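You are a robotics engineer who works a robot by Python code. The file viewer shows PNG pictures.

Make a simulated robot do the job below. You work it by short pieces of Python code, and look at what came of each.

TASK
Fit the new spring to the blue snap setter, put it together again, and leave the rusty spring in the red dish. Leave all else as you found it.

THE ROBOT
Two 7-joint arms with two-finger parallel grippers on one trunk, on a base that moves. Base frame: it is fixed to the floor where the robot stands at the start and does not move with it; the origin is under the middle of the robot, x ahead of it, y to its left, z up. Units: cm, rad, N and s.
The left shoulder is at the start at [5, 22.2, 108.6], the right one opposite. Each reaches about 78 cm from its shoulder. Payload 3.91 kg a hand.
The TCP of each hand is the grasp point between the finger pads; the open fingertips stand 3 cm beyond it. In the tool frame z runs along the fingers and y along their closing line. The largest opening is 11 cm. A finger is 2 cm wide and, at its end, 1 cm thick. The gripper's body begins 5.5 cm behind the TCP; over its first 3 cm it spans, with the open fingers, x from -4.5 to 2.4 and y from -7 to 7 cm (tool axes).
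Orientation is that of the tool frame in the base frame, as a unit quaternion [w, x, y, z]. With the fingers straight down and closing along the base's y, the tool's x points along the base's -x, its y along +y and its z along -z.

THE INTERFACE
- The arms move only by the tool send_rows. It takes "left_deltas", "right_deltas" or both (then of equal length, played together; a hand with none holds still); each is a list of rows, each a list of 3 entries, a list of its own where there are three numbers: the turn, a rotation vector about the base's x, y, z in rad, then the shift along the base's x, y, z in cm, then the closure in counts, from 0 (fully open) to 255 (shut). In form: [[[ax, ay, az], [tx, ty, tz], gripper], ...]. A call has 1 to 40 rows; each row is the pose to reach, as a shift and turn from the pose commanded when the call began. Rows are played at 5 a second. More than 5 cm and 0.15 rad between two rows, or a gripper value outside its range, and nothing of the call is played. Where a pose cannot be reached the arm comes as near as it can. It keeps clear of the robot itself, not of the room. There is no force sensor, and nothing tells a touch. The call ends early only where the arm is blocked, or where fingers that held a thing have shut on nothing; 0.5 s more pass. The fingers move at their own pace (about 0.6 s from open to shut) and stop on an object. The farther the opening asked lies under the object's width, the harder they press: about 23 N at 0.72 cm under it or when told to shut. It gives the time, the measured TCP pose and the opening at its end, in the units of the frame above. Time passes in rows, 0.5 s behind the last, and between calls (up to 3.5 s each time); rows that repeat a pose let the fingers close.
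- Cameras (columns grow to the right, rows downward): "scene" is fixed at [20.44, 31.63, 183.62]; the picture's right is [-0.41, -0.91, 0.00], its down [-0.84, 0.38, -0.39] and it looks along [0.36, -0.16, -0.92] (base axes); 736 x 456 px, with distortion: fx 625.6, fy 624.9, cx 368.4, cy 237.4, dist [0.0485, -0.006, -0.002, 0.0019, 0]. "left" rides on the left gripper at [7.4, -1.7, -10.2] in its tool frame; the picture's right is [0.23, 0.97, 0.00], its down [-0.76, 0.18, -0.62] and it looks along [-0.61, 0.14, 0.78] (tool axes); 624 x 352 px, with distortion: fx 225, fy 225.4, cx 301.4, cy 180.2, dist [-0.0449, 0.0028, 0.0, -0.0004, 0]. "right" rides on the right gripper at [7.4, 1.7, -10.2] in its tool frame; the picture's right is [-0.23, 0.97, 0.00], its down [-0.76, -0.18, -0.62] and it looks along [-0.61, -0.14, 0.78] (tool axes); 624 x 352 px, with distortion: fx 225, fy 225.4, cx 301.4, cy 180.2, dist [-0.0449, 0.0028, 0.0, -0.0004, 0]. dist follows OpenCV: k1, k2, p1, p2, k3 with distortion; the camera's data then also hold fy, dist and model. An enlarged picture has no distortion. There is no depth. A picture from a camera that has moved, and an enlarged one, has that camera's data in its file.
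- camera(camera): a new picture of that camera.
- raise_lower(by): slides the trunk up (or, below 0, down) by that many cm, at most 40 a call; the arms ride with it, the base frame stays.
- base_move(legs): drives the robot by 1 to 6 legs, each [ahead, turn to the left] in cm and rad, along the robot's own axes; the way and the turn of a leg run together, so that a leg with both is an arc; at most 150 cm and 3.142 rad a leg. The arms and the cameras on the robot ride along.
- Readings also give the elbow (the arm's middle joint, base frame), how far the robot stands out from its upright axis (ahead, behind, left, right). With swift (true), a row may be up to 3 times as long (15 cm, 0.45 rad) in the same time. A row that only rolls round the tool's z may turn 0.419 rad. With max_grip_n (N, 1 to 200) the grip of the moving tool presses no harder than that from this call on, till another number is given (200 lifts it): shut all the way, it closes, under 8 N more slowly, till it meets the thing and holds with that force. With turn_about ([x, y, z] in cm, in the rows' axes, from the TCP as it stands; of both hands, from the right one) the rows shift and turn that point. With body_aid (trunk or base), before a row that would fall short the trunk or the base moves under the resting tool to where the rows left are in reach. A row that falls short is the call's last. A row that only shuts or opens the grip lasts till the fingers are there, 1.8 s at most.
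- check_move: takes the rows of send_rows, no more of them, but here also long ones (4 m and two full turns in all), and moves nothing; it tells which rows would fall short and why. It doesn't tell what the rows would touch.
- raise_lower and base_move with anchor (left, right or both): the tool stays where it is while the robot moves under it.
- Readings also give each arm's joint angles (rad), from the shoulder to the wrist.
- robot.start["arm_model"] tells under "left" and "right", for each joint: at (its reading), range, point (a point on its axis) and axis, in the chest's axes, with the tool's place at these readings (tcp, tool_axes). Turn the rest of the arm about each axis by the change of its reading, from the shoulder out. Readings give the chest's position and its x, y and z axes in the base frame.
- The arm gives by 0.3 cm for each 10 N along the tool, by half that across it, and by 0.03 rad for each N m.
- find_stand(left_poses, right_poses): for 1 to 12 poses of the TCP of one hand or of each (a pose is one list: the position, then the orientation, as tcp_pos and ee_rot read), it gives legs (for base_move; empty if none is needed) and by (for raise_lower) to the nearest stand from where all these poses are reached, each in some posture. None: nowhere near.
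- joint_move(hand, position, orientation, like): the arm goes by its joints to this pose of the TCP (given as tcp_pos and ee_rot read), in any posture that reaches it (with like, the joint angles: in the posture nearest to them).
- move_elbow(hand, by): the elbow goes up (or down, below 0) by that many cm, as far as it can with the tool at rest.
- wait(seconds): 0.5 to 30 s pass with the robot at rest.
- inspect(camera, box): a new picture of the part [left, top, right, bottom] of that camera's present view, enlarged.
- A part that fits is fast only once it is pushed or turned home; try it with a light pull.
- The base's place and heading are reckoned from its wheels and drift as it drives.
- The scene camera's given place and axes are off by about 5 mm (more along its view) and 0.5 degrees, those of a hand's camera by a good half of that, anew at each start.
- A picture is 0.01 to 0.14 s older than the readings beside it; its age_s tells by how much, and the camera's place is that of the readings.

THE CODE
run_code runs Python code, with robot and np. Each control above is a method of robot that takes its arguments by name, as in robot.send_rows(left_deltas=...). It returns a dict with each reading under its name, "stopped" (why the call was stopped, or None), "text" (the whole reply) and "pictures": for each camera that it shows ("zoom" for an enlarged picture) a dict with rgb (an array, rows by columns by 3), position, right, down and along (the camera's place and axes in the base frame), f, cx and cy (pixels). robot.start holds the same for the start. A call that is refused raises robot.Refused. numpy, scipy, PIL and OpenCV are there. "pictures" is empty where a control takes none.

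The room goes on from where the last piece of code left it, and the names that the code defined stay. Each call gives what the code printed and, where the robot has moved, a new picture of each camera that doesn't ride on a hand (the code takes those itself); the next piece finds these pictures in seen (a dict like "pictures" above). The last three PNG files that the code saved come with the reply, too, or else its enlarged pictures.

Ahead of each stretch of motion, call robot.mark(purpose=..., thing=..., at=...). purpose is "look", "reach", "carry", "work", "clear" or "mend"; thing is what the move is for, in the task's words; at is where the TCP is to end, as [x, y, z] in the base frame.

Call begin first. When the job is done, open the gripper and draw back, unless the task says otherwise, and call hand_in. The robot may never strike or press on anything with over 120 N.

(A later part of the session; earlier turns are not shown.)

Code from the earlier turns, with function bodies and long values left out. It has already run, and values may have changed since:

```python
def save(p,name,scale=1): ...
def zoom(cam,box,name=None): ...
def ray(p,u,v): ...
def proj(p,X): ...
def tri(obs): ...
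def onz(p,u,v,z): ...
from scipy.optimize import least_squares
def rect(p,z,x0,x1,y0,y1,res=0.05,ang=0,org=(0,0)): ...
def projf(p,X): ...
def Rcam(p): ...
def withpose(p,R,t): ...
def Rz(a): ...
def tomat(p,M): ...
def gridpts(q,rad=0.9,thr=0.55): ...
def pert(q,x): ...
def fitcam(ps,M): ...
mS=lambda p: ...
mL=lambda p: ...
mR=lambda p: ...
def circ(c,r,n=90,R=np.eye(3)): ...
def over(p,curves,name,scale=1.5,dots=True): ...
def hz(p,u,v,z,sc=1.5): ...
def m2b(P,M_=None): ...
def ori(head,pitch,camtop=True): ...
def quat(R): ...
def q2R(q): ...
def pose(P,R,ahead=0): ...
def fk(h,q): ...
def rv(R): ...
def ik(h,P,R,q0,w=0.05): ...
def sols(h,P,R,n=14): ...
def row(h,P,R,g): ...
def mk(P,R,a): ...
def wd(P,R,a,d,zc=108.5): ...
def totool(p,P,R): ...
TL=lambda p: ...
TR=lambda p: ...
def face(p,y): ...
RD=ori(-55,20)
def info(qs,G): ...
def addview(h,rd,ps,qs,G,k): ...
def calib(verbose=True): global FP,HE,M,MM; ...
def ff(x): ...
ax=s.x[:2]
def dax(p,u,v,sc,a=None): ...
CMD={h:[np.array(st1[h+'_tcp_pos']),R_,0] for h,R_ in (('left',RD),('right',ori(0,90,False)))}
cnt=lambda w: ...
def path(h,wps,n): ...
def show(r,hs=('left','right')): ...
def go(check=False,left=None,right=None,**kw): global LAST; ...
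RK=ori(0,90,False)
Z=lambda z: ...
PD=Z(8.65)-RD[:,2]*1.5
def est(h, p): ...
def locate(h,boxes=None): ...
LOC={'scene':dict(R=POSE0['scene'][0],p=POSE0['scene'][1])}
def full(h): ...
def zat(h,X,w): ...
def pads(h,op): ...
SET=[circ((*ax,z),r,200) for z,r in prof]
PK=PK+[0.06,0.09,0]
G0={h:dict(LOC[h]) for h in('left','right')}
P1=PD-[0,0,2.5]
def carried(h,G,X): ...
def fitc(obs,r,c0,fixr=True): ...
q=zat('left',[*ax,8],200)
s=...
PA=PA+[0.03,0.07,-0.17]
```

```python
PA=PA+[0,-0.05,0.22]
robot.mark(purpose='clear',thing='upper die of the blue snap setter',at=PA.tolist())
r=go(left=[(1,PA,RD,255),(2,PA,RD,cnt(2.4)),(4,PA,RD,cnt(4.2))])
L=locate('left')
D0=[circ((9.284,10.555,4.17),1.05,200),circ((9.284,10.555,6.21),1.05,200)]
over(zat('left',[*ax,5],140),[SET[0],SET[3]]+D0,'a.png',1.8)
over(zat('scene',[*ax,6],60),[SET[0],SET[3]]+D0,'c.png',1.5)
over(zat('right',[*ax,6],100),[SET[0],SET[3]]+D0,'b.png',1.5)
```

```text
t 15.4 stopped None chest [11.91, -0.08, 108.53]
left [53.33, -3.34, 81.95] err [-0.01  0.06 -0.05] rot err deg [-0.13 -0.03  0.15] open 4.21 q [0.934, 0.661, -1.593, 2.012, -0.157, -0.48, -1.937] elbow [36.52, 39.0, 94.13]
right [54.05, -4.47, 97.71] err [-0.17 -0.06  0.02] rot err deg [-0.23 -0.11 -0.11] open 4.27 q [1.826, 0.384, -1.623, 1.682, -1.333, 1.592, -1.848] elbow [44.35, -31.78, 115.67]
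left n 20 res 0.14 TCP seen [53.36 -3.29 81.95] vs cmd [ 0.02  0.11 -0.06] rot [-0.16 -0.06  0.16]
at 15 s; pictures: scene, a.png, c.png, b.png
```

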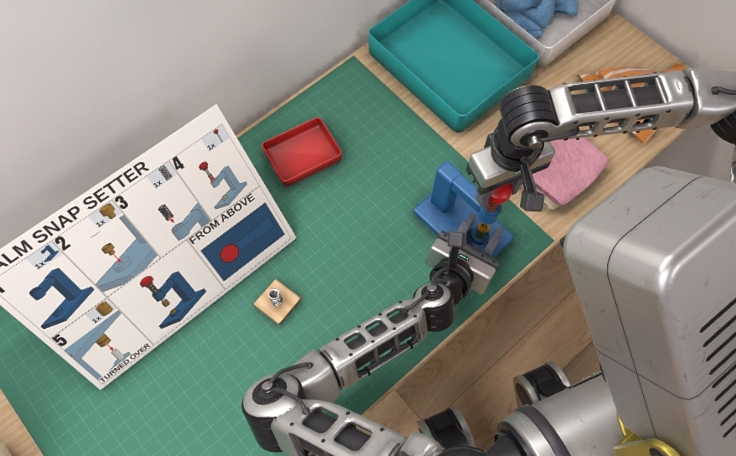

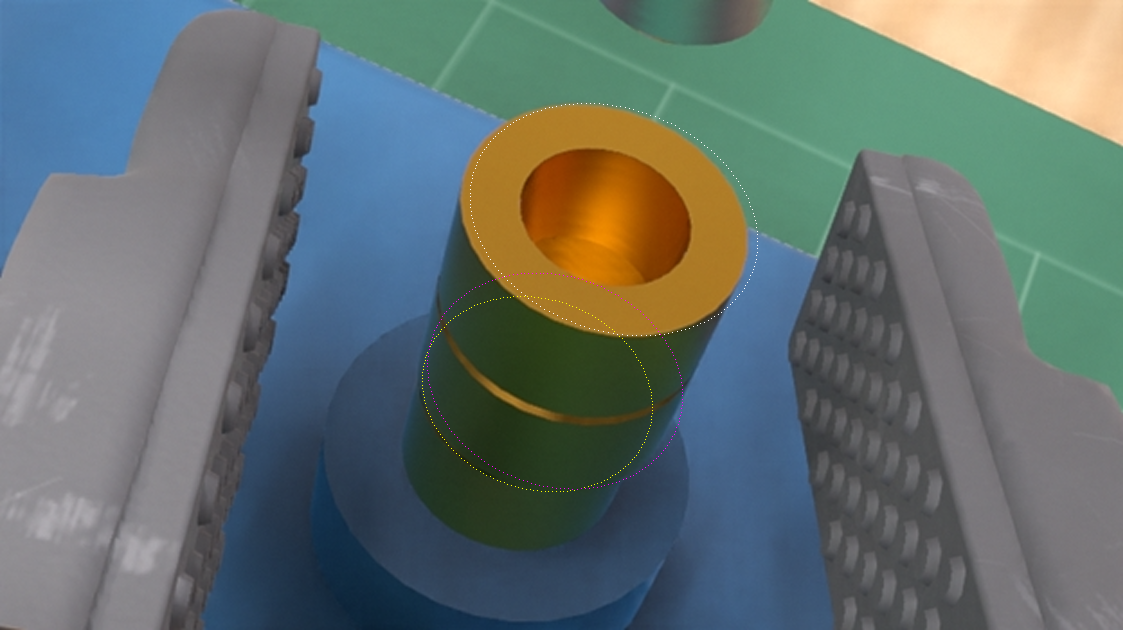

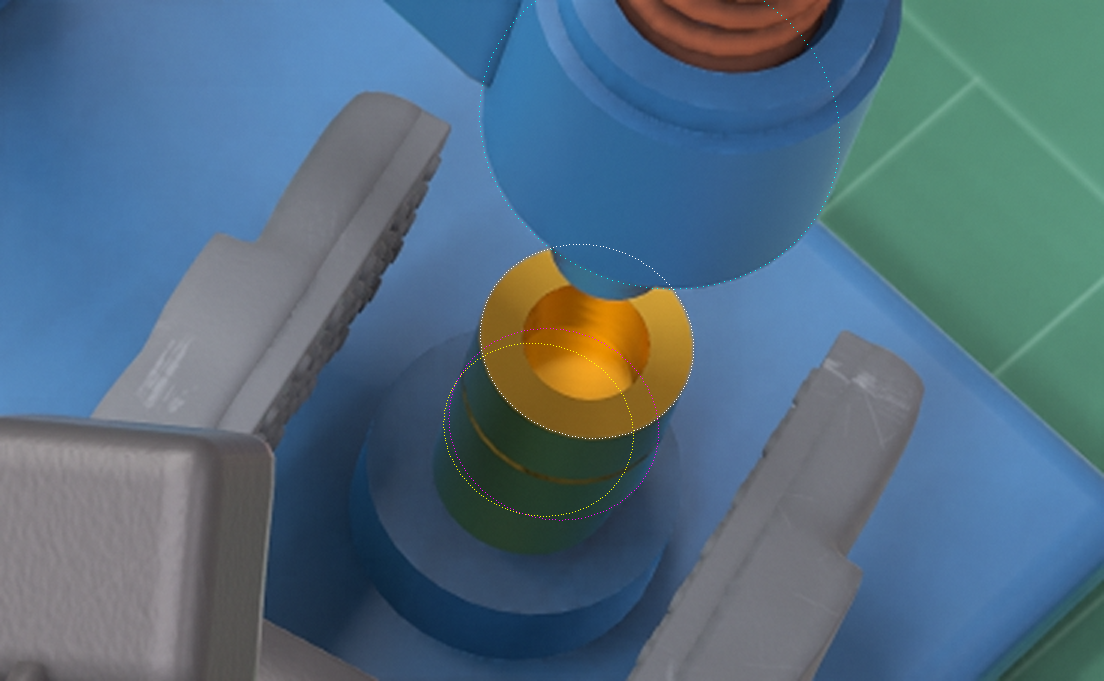

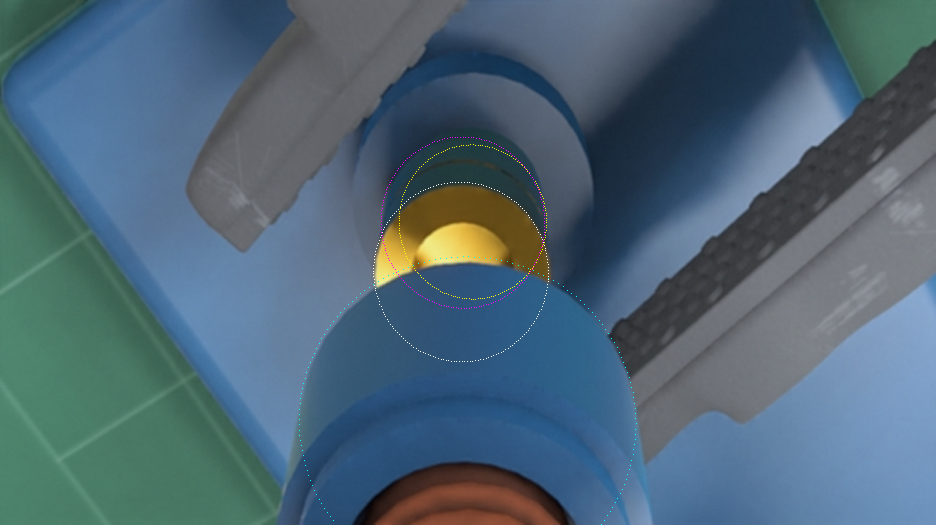

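```python
hd=np.array([np.cos(np.radians(-55)),np.sin(np.radians(-55)),0])
RS=ori(-55,35)
PS_=Z(16.9)-RS[:,2]*1.7
PU=PK+[0,0,11.5]
mv=dict(left=[(5,PA-hd*4.5+[0,0,1.2],RD,cnt(4.2)),(14,PS_-hd*5.5,RS,cnt(4.2))],right=[(15,PU,RK,255)])
if go(True,**mv):
    robot.mark(purpose='work',thing='plunger of the blue snap setter',at=PU.tolist())
    r=go(**mv)
    locate('left');locate('right')
    SP=[circ((*ax,z),.98,200) for z in (14.2,18.2)]
    over(zat('left',[*ax,16.5],240),SET[3:6]+SP,'a.png',1.8)
    over(zat('right',[*ax,18],160),SET[3:6]+SP,'b.png',1.8)
    over(zat('scene',[*ax,12],130),SET[3:6]+D0+SP,'c.png',1.5)
```

```text
left_deltas max step 1.7 0.043
right_deltas max step 1.15 0.0
every row is in reach
t 18.6 stopped None chest [11.87, -0.06, 108.47]
left [50.04, 0.93, 94.05] err [-0.17 -0.22  0.08] rot err deg [-0.19 -0.23  0.17] open 4.21 q [1.588, 0.808, -1.751, 2.363, 0.688, -0.737, -2.14] elbow [39.04, 42.15, 108.53]
right [54.29, -4.45, 109.07] err [ 0.07 -0.04 -0.12] rot err deg [ 0.    0.23 -0.11] open 4.27 q [2.004, 0.328, -1.506, 1.489, -1.168, 1.799, -1.92] elbow [43.0, -30.09, 120.7]
left n 91 res 0.19 TCP seen [50.24  1.11 93.91] vs cmd [ 0.04 -0.03 -0.05] rot [-0.26 -0.24  0.17]
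right n 128 res 0.12 TCP seen [ 54.31  -4.39 109.02] vs cmd [ 0.09  0.02 -0.17] rot [-0.03  0.23 -0.08]
at 19 s; pictures: scene, a.png, b.png, c.png
```

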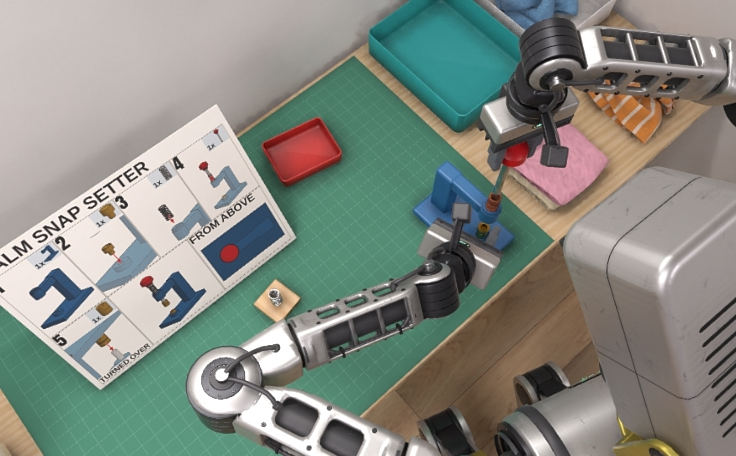

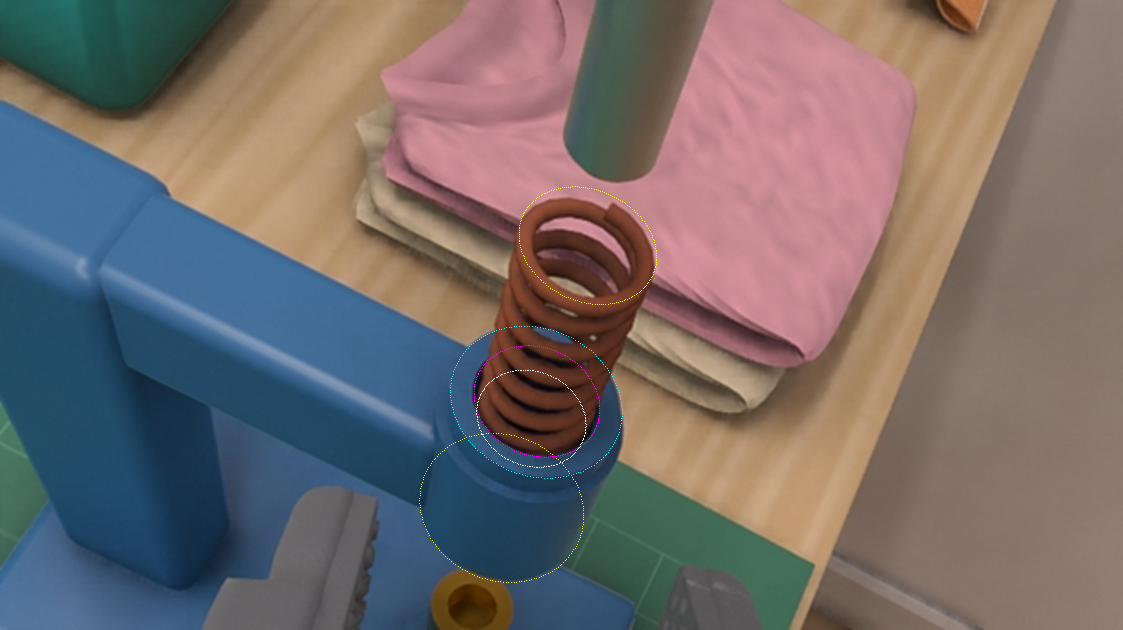

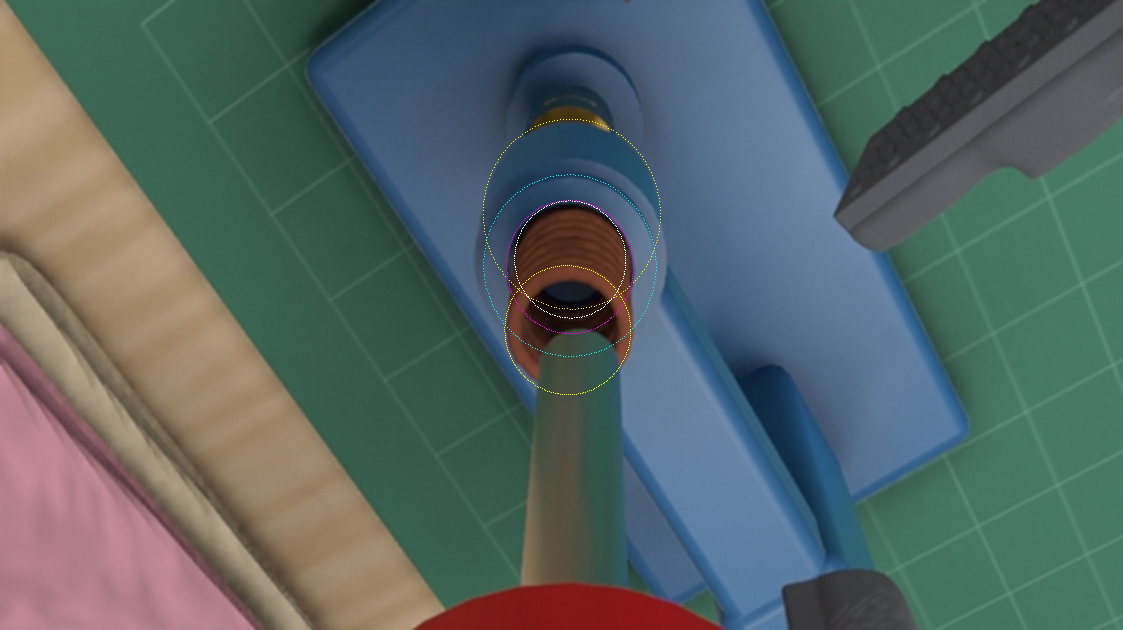

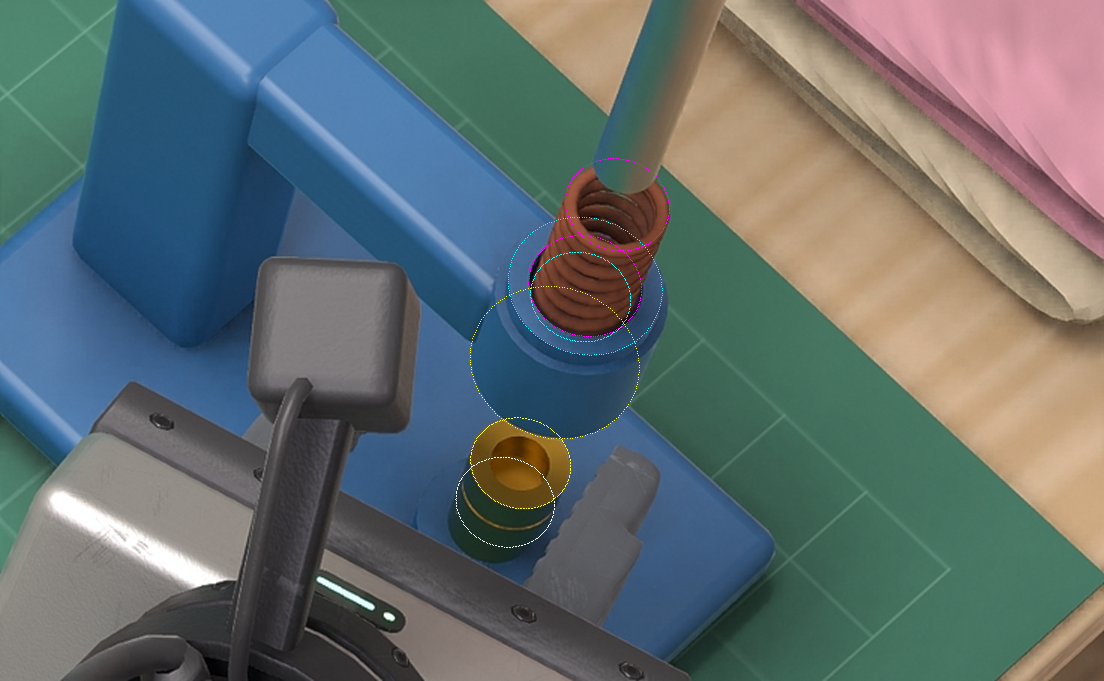

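```python
PSIDE=PU+[3,-11,0]
mv=dict(right=[(7,PSIDE,RK,255)],left=[(2,CMD['left'][0],RS,cnt(4.2)),(8,PS_,RS,cnt(4.2)),(9,PS_,RS,cnt(3.4)),(11,PS_,RS,255)])
if go(True,**mv):
    robot.mark(purpose='reach',thing='rusty spring',at=PS_.tolist())
    r=go(**mv)
    locate('left');locate('right');GS=dict(LOC['left'])
    over(zat('left',[*ax,16.5],240),SET[3:6]+SP,'a.png',1.8)
    over(zat('right',[*ax,16],120),SET[3:6]+SP,'b.png',1.8)
    RDI=ori(8,35)
    DI=m2b([45.2,23,0])
    PDI=DI+[0,0,4.0]-RDI[:,2]*1.7
    mv=dict(left=[(5,PS_+[0,0,3.2],RS,255),(14,m2b([30,19.5,19]),ori(-15,35),255),(20,PDI+[-1,-.3,5.5],RDI,255),(25,PDI,RDI,255)])
    go(True,**mv)
```

```text
left_deltas max step 1.32 0.0
right_deltas max step 2.43 0.0
every row is in reach
t 22.0 stopped None chest [11.87, -0.07, 108.52]
left [53.33, -3.66, 94.15] err [-0.03 -0.3   0.18] rot err deg [-0.28 -0.18  0.13] open 1.85 q [1.587, 0.614, -1.728, 2.183, 0.716, -0.742, -2.126] elbow [42.62, 37.57, 108.98]
right [57.25, -15.38, 109.35] err [0.03 0.03 0.16] rot err deg [ 0.    0.23 -0.11] open 4.27 q [2.047, 0.585, -1.602, 1.504, -1.18, 1.824, -2.178] elbow [39.65, -37.04, 120.15]
left n 69 res 0.18 TCP seen [53.41 -3.52 94.04] vs cmd [ 0.05 -0.15  0.07] rot [-0.28 -0.17  0.23]
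right n 145 res 0.14 TCP seen [ 57.31 -15.34 109.35] vs cmd [0.09 0.07 0.16] rot [-0.    0.22 -0.09]
left_deltas max step 3.31 0.103
every row is in reach
at 22 s; pictures: scene, a.png, b.png
```

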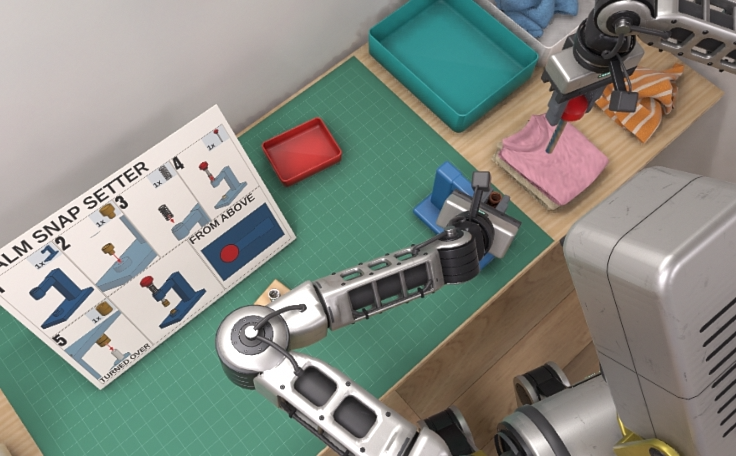

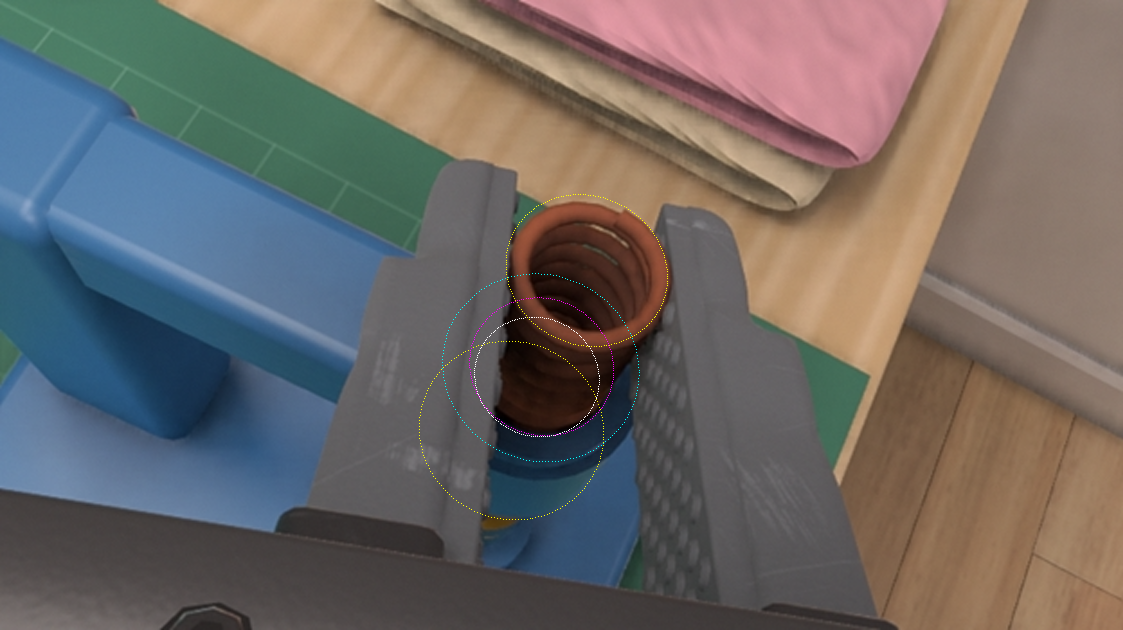

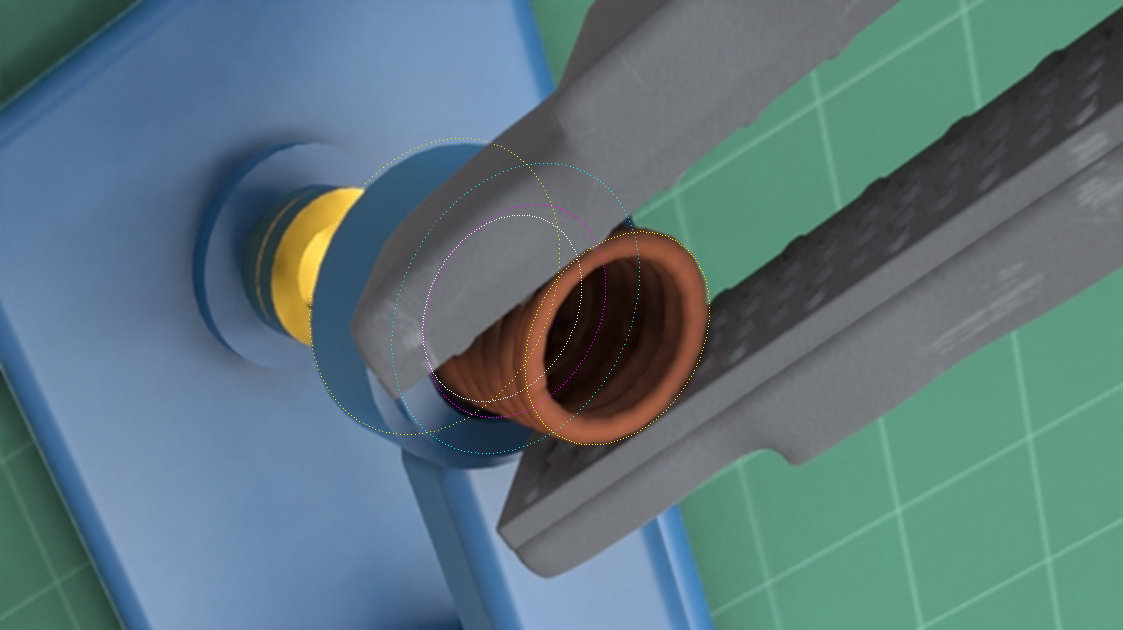

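```python
robot.mark(purpose='carry',thing='rusty spring',at=(PDI-[0,0,.9]).tolist())
r=go(**mv)
locate('left')
SPc=[carried('left',GS,c) for c in SP];print(SPc[0].mean(0))
over(zat('left',SPc[0].mean(0),360),SPc,'a.png',1.8)
over(zat('scene',SPc[0].mean(0),120),SPc,'c.png',1.5)
over(zat('right',[*ax,14],100),SET[3:6]+[circ((*ax,14.2),.65)],'b.png',1.8)
```

```text
t 27.3 stopped None chest [11.87, -0.07, 108.52]
left [83.31, 17.75, 80.96] err [ 0.09 -0.13 -0.11] rot err deg [-0.16 -0.3  -0.21] open 1.85 q [1.312, 0.34, -1.709, 0.944, 0.48, -0.738, -1.756] elbow [44.76, 30.35, 100.96]
right [57.25, -15.38, 109.31] err [0.03 0.03 0.12] rot err deg [ 0.    0.23 -0.11] open 4.27 q [2.046, 0.585, -1.602, 1.506, -1.18, 1.824, -2.176] elbow [39.65, -37.04, 120.15]
left n 23 res 0.08 TCP seen [83.31 17.81 80.97] vs cmd [ 0.09 -0.07 -0.1 ] rot [-0.18 -0.42 -0.04]
[45.12694781 22.96582719  1.13291701]
at 27 s; pictures: scene, a.png, c.png, b.png
```

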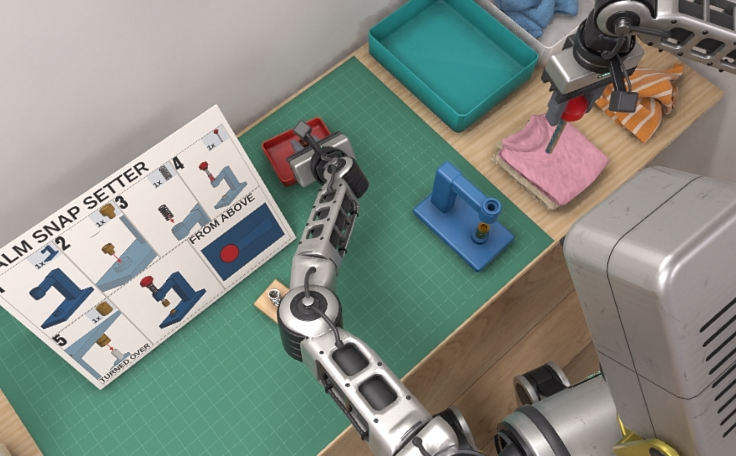

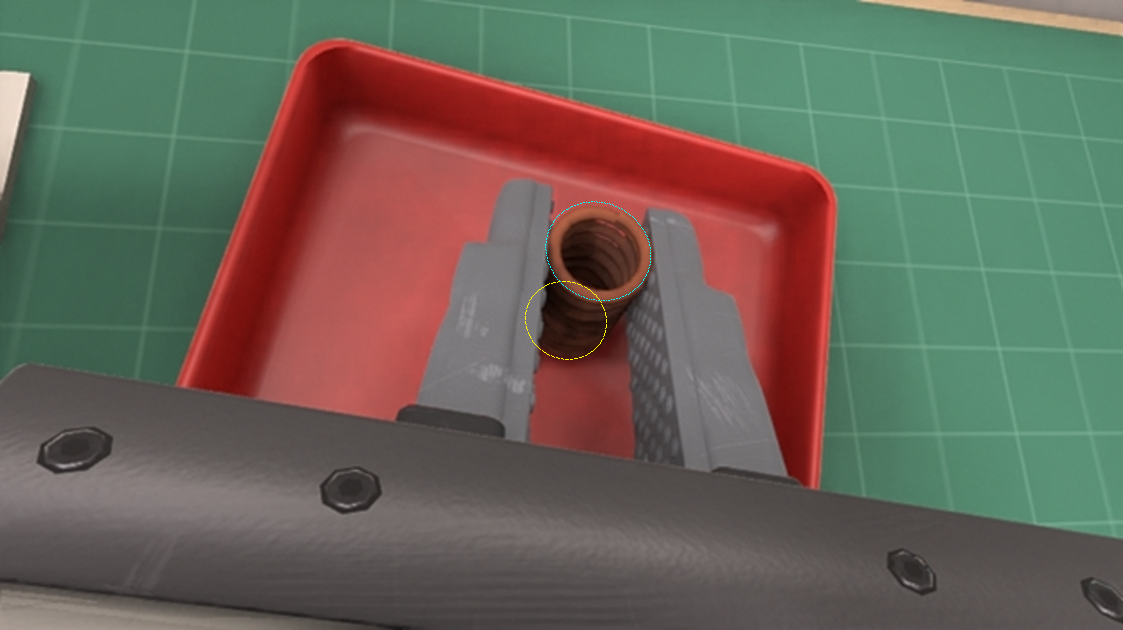

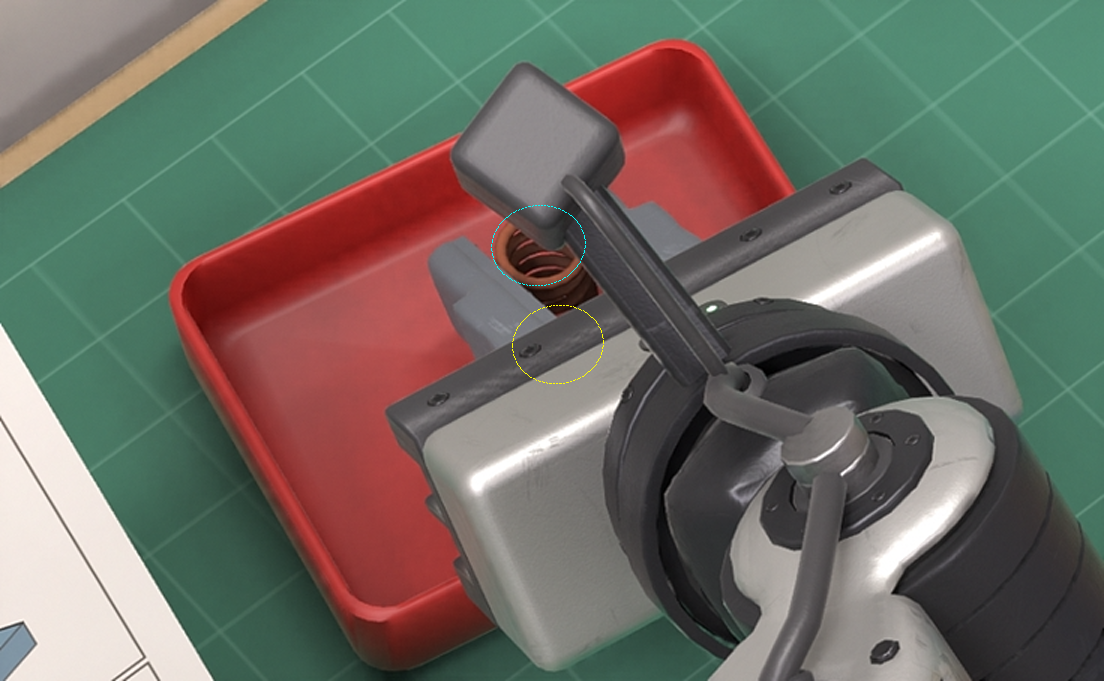

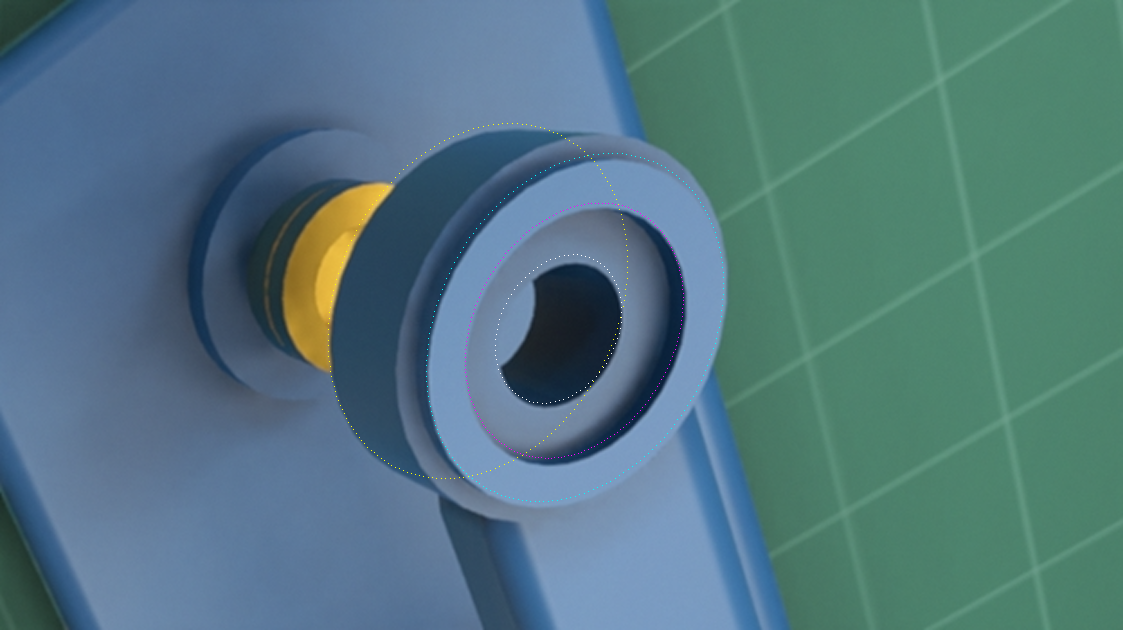

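```python
PD2=PDI-[0,0,0.83]
r=go(left=[(3,PD2,RDI,255)])
robot.mark(purpose='clear',thing='rusty spring',at=PD2.tolist())
r=go(left=[(1,PD2,RDI,cnt(2.4)),(2,PD2,RDI,cnt(4.4))])
RN=ori(-30,35);NS=np.array([24.45,46.03])
PN=m2b([*NS,3.9])-RN[:,2]*1.7
mv=dict(left=[(5,PD2-RDI[:,2]*4+[0,0,4],RDI,cnt(4.4)),(12,m2b([25,31,13]),ori(-10,35),cnt(4.4)),(19,PN+[0,0,5.5],RN,cnt(4.4)),(24,PN,RN,cnt(4.4))])
if go(True,**mv):
    robot.mark(purpose='reach',thing='new spring',at=PN.tolist())
    r=go(**mv)
    L=locate('left');print('  axis in tool',(L['Rt'].T@(np.array([*NS,3.9])-L['Pt'])).round(2))
    NP=[circ((*NS,z),.98,200) for z in (1.2,5.1)]
    over(zat('left',[*NS,3.5],200),NP+[pads('left',r['left_opening'])],'a.png',1.8)
    save(zat('scene',[45,23,1],120),'c.png',1.2)
```

```text
t 28.2 stopped None chest [11.87, -0.07, 108.52]
left [83.09, 17.85, 80.22] err [-0.13 -0.03 -0.02] rot err deg [-0.06 -0.29  0.1 ] open 1.85 q [1.3, 0.332, -1.709, 0.927, 0.468, -0.728, -1.747] elbow [44.76, 30.18, 100.72]
right [57.25, -15.38, 109.31] err [0.03 0.03 0.12] rot err deg [ 0.    0.23 -0.11] open 4.27 q [2.046, 0.585, -1.602, 1.506, -1.18, 1.824, -2.176] elbow [39.65, -37.04, 120.15]
t 29.2 stopped None chest [11.87, -0.07, 108.52]
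left [83.21, 17.7, 80.28] err [-0.01 -0.18  0.04] rot err deg [ 0.02  0.07 -0.1 ] open 4.38 q [1.304, 0.333, -1.71, 0.93, 0.482, -0.733, -1.759] elbow [44.76, 30.18, 100.72]
right [57.25, -15.38, 109.31] err [0.03 0.03 0.12] rot err deg [ 0.    0.23 -0.11] open 4.27 q [2.046, 0.585, -1.602, 1.506, -1.18, 1.824, -2.176] elbow [39.65, -37.04, 120.15]
left_deltas max step 3.22 0.066
every row is in reach
t 36.0 stopped None chest [11.86, -0.04, 108.49]
left [56.65, 34.47, 80.98] err [-0.02 -0.01  0.01] rot err deg [ 0.04 -0.16 -0.02] open 4.38 q [-1.009, 1.719, 0.347, 1.92, 1.143, 0.045, -2.899] elbow [22.27, 51.47, 109.5]
right [57.24, -15.38, 109.34] err [0.02 0.03 0.15] rot err deg [ 0.    0.23 -0.11] open 4.27 q [2.049, 0.583, -1.602, 1.501, -1.178, 1.827, -2.178] elbow [39.88, -36.87, 120.14]
left n 131 res 0.18 TCP seen [56.64 34.55 80.96] vs cmd [-0.03  0.08 -0.  ] rot [-0.03 -0.26  0.08]
  axis in tool [0.03 0.06 1.75]
at 36 s; pictures: scene, a.png, c.png
```

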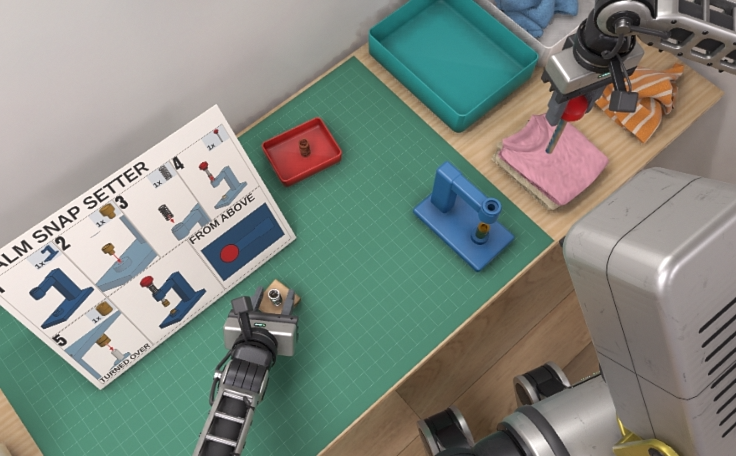

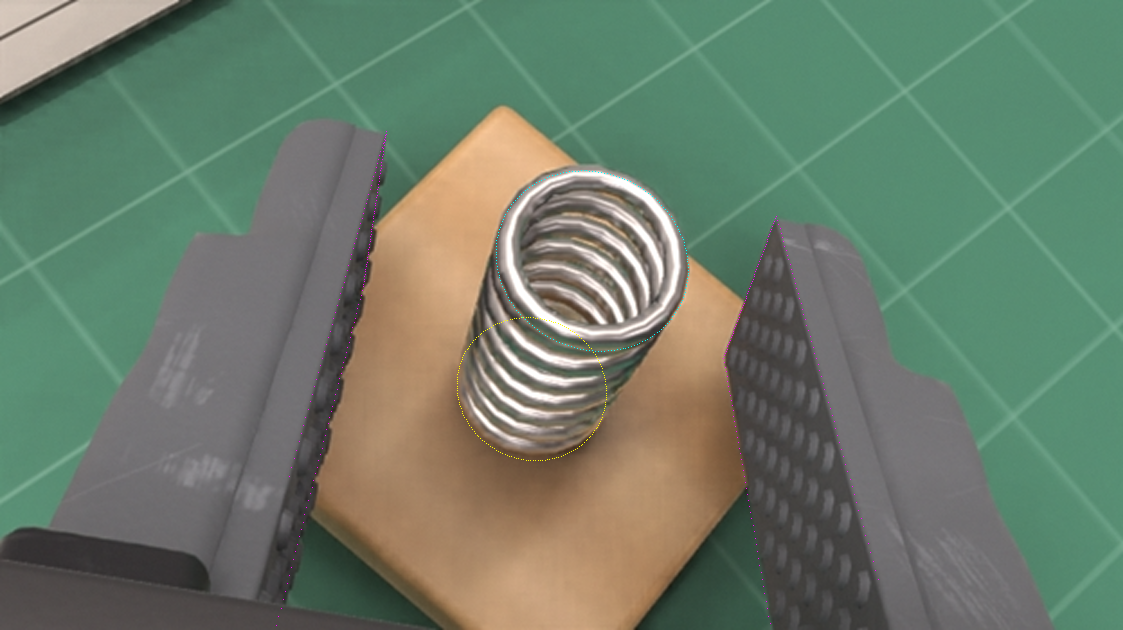

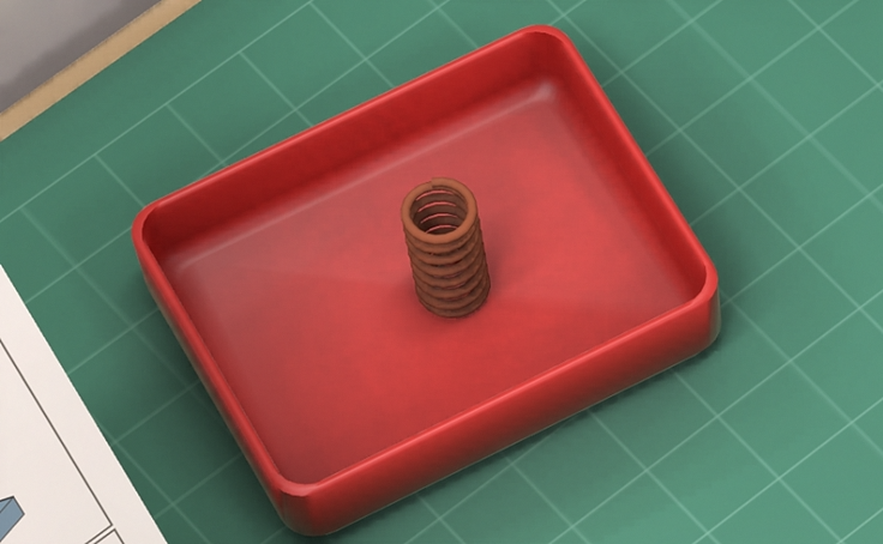

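```python
PT=PS_+[0,0,1.3]
mv=dict(left=[(5,PN+[0,0,4.5],RN,255),(12,np.array([56,17,97.5]),ori(-42,35),255),(19,PT+[0,0,2.2],RS,255),(22,PT,RS,255)])
go(True,**mv)
q=np.array(r['left_joint angles']);chn=np.array(r['chest position'])
for P_,R_,g in path('left',mv['left'],22):
    q,e=ik('left',P_-chn,R_,q,0.3);print(q.round(2),round(e,2))
```

```text
left_deltas max step 3.9 0.043
left hand would fall short: row 19, 20, 21, 22 (row 19: joint 1, 2 at its end (1 is at the shoulder); short by 0.6 cm and 0.0 rad; another posture of the arm reaches the last pose; with body_aid the robot looks for a place from which the rows are in reach)
[-0.96  1.74  0.29  1.92  1.14  0.05 -2.87] 0.0
[-0.85  1.75  0.19  1.93  1.13  0.06 -2.84] 0.01
[-0.71  1.78  0.07  1.95  1.13  0.06 -2.82] 0.01
[-0.6   1.82 -0.04  1.97  1.14  0.07 -2.79] 0.0
[-0.51  1.86 -0.12  1.99  1.16  0.09 -2.76] 0.0
[-0.44  1.9  -0.17  2.02  1.17  0.08 -2.74] 0.0
[-0.38  1.94 -0.17  2.08  1.19  0.05 -2.72] 0.0
[-0.35  1.97 -0.12  2.14  1.22 -0.01 -2.7 ] 0.0
[-0.36  1.98 -0.    2.19  1.23 -0.09 -2.66] 0.0
[-0.43  2.    0.16  2.24  1.2  -0.17 -2.58] 0.01
[-0.52  2.03  0.33  2.27  1.14 -0.23 -2.46] 0.01
[-0.64  2.07  0.49  2.28  1.06 -0.27 -2.34] 0.01
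[-0.77  2.12  0.65  2.29  0.95 -0.33 -2.21] 0.01
[-0.9   2.2   0.8   2.29  0.86 -0.38 -2.08] 0.0
[-0.99  2.31  0.91  2.28  0.79 -0.44 -1.98] 0.0
[-1.05  2.41  1.    2.26  0.76 -0.48 -1.91] 0.0
[-1.09  2.51  1.06  2.23  0.74 -0.51 -1.86] 0.0
[-1.14  2.57  1.12  2.2   0.76 -0.54 -1.88] 0.0
[-1.15  2.57  1.13  2.2   0.77 -0.53 -1.9 ] 0.51
[-1.15  2.57  1.11  2.2   0.74 -0.52 -1.87] 0.69
[-1.15  2.57  1.07  2.2   0.67 -0.5  -1.82] 1.05
[-1.15  2.57  1.05  2.2   0.63 -0.49 -1.79] 1.26
at 36 s; pictures: scene
```

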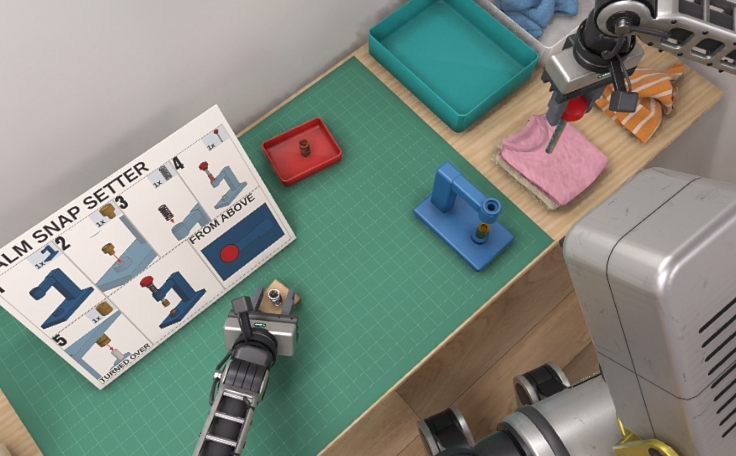

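```python
def chk(pts):
    return robot.check_move(left_deltas=[row('left',P,R,255) for P,R in pts])['text']
for via,h_ in (([52,25,90],-30),([50,22,92],-35),([54,24,89],-20),([52,20,90],-25),([56,17,88],-35),([48,28,90],-30),([56,22,88],-10)):
    w=[(5,PN+[0,0,4.5],RN,255),(11,np.array(via,float),ori(h_,35),255),(20,PT+[0,0,2.2],RS,255),(23,PT,RS,255)]
    pts=[(a,b) for a,b,c in path('left',w,23)]+[(PS_-hd*5.5,RS),(PA-hd*4.5,RD),(PA,RD)]
    print(via,h_,chk(pts))
qa,e=ik('left',PN+[0,0,5]-chn,RN,np.array(r['left_joint angles']),0.3)
PJ=PT+[0,0,3]-hd*3
qb,e=ik('left',PJ-chn,RS,np.array([1.4,0.7,-1.55,2.3,0.75,-0.9,-2.2]),0.3);print(qa.round(2),qb.round(2),e)
for a in np.linspace(0,1,11):
    p_,R_,pts=fk('left',qa+(qb-qa)*a);print((p_+chn).round(0),R_[:,2].round(2),R_[:,1].round(2),(pts[3]+chn).round(0))
```

```text
[52, 25, 90] -30 every row is in reach
[50, 22, 92] -35 every row is in reach
[54, 24, 89] -20 every row is in reach
[52, 20, 90] -25 every row is in reach
[56, 17, 88] -35 left hand would fall short: row 19, 20, 21, 22, 23, 25, 26 (row 19: joint 1, 2 at its end (1 is at the shoulder); short by 0.7 cm and 0.017 rad; another posture of the arm reaches the last pose; with body_aid the robot looks for a place from which the rows are in reach)
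[48, 28, 90] -30 left hand would fall short: row 13, 14, 15, 16 (row 13: joint 4 at its end (1 is at the shoulder); short by 2.6 cm and 0.017 rad; another posture of the arm reaches the last pose; with body_aid the robot looks for a place from which the rows are in reach)
[56, 22, 88] -10 every row is in reach
[-0.49  1.89 -0.15  2.    1.21  0.1  -2.8 ] [ 1.52  0.73 -1.49  2.29  0.93 -0.87 -2.32] 0.003142292499345378
[57. 34. 86.] [ 0.71 -0.41 -0.57] [-0.5  -0.87 -0.  ] [ 23.  51. 116.]
[56. 35. 86.] [ 0.73 -0.38 -0.56] [-0.42 -0.9   0.07] [ 20.  51. 113.]
[56. 34. 86.] [ 0.74 -0.39 -0.54] [-0.37 -0.92  0.15] [ 19.  52. 110.]
[56. 31. 86.] [ 0.74 -0.43 -0.52] [-0.36 -0.9   0.23] [ 19.  52. 107.]
[57. 27. 87.] [ 0.72 -0.49 -0.5 ] [-0.39 -0.87  0.3 ] [ 20.  51. 104.]
[57. 22. 88.] [ 0.68 -0.56 -0.47] [-0.44 -0.83  0.35] [ 23.  51. 101.]
[58. 16. 90.] [ 0.63 -0.63 -0.46] [-0.51 -0.78  0.36] [ 26.  49. 100.]
[57. 11. 93.] [ 0.57 -0.68 -0.46] [-0.6  -0.72  0.34] [ 30.  48. 100.]
[55.  6. 95.] [ 0.51 -0.71 -0.48] [-0.69 -0.67  0.27] [ 34.  46. 101.]
[54.  2. 97.] [ 0.47 -0.71 -0.52] [-0.77 -0.62  0.15] [ 37.  43. 104.]
[52. -1. 98.] [ 0.47 -0.67 -0.57] [-0.82 -0.57 -0.  ] [ 40.  41. 108.]
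at 36 s; pictures: scene
```

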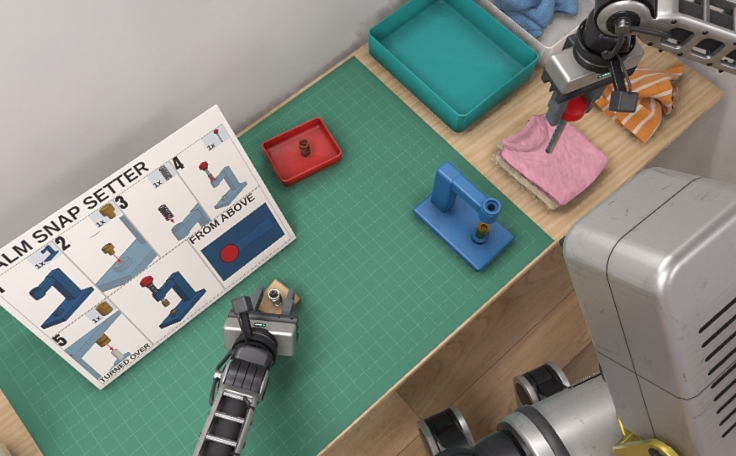

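```python
r=go(left=[(2,PN,RN,255)])
locate('left');GN=dict(LOC['left'])
over(zat('left',[*NS,3.5],200),NP,'a.png',1.5)
mv=dict(left=[(5,PN+[0,0,4.5],RN,255),(11,np.array([54,24,89.]),ori(-20,35),255),(20,PT+[0,0,2.2],RS,255),(23,PT,RS,255)])
print(np.array([a for a,b,c in path('left',mv['left'],23)]).round(1)[12:])
if 1.6<r['left_opening']<2.1 and go(True,**mv):
    robot.mark(purpose='carry',thing='new spring',at=PS_.tolist())
    r=go(**mv)
    locate('left');locate('right')
    NC=[carried('left',GN,c) for c in NP];print(NC[0].mean(0),NC[1].mean(0),ax)
    over(zat('left',[*ax,16.5],160),SET[4:6]+NC,'b.png',1.8)
    over(zat('right',[*ax,16],100),SET[4:6]+NC,'c.png',1.8)
```

```text
t 37.0 stopped None chest [11.87, -0.04, 108.48]
left [56.67, 34.48, 80.97] err [0. 0. 0.] rot err deg [ 0.04 -0.16 -0.02] open 1.91 q [-1.009, 1.719, 0.347, 1.918, 1.145, 0.045, -2.899] elbow [22.27, 51.47, 109.5]
right [57.25, -15.38, 109.31] err [0.03 0.03 0.12] rot err deg [ 0.    0.23 -0.11] open 4.27 q [2.049, 0.583, -1.602, 1.503, -1.178, 1.827, -2.178] elbow [39.88, -36.87, 120.14]
left n 138 res 0.19 TCP seen [56.66 34.57 80.94] vs cmd [-0.01  0.09 -0.02] rot [-0.04 -0.23  0.1 ]
[[53.8 17.9 90.9]
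 [53.7 14.  92.1]
 [53.6  9.9 93.4]
 [53.5  5.9 94.6]
 [53.4  2.3 95.7]
 [53.4 -0.7 96.6]
 [53.4 -2.6 97.2]
 [53.4 -3.4 97.5]
 [53.4 -3.4 96.9]
 [53.4 -3.4 95.8]
 [53.4 -3.4 95.3]]
left_deltas max step 4.29 0.101
every row is in reach
t 42.7 stopped None chest [11.98, -0.03, 108.53]
left [53.21, -3.48, 95.21] err [-0.15 -0.12 -0.06] rot err deg [ 0.09 -0.03 -0.17] open 1.91 q [0.829, 0.419, -0.888, 2.189, 0.756, -1.276, -2.772] elbow [38.38, 32.74, 90.56]
right [57.25, -15.38, 109.32] err [0.03 0.03 0.13] rot err deg [ 0.    0.23 -0.11] open 4.27 q [2.047, 0.585, -1.602, 1.504, -1.18, 1.826, -2.178] elbow [40.2, -37.02, 120.4]
left n 72 res 0.16 TCP seen [53.32 -3.44 95.26] vs cmd [-0.05 -0.08 -0.01] rot [ 0.01 -0.13 -0.11]
right n 145 res 0.14 TCP seen [ 57.3  -15.34 109.31] vs cmd [0.08 0.07 0.12] rot [ 0.    0.21 -0.09]
[ 9.2537097  10.51690091 15.51140146] [ 9.25444863 10.50548512 19.41132746] [ 9.37320419 10.64715655]
at 43 s; pictures: scene, a.png, b.png, c.png
```

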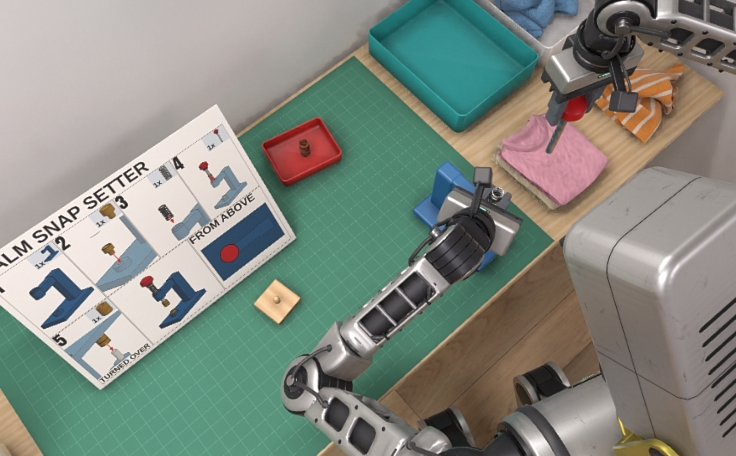

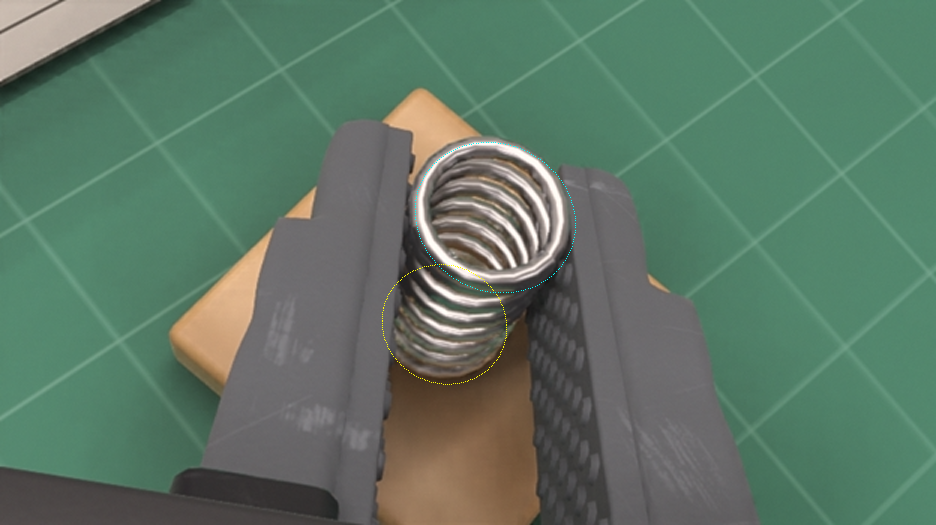

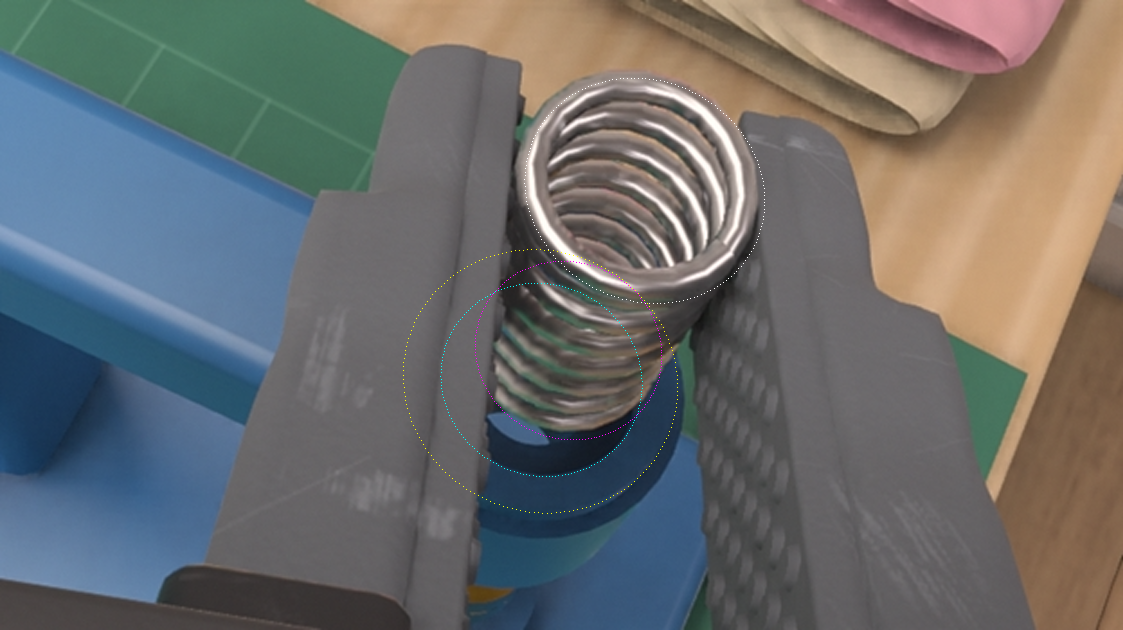

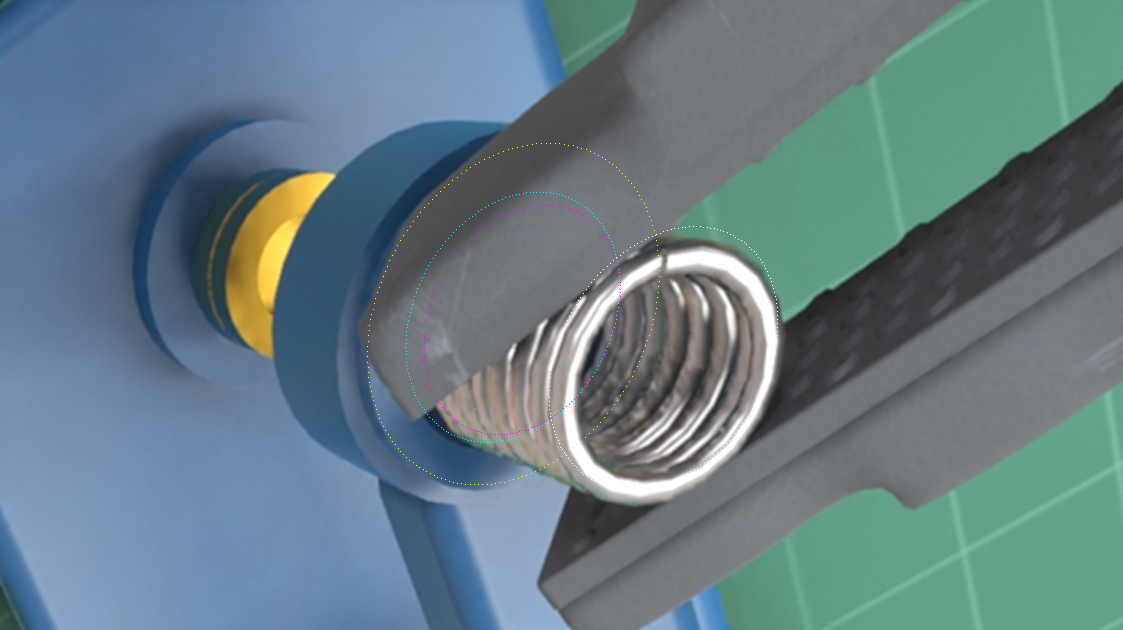

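```python
NP2=[c+[0.07,-0.04,0] for c in NC];GN2=dict(LOC['left'])
P_=PT+[0,0.18,-0.68]
r=go(left=[(3,P_,RS,255)])
locate('left');locate('right')
NC=[carried('left',GN2,c) for c in NP2];print(NC[0][:-1].mean(0),NC[1][:-1].mean(0),ax)
over(zat('left',[*ax,16.5],160),SET[4:6]+NC,'b.png',1.8)
over(zat('right',[*ax,16],100),SET[4:6]+NC,'c.png',1.8)
```

```text
t 43.6 stopped None chest [11.98, -0.03, 108.53]
left [53.21, -3.25, 94.54] err [-0.15 -0.07 -0.05] rot err deg [ 0.12  0.02 -0.12] open 1.91 q [0.813, 0.429, -0.895, 2.19, 0.747, -1.258, -2.777] elbow [37.93, 33.19, 90.29]
right [57.25, -15.38, 109.31] err [0.03 0.03 0.12] rot err deg [ 0.    0.23 -0.11] open 4.27 q [2.047, 0.585, -1.602, 1.504, -1.18, 1.826, -2.178] elbow [40.2, -37.02, 120.4]
left n 71 res 0.15 TCP seen [53.27 -3.3  94.56] vs cmd [-0.09 -0.12 -0.02] rot [ 0.06 -0.06 -0.11]
right n 148 res 0.14 TCP seen [ 57.32 -15.36 109.3 ] vs cmd [0.1  0.05 0.11] rot [ 0.02  0.23 -0.09]
[ 9.31253946 10.63270303 14.81468827] [ 9.31658693 10.61695598 18.71441156] [ 9.37320419 10.64715655]
at 44 s; pictures: scene, b.png, c.png
```

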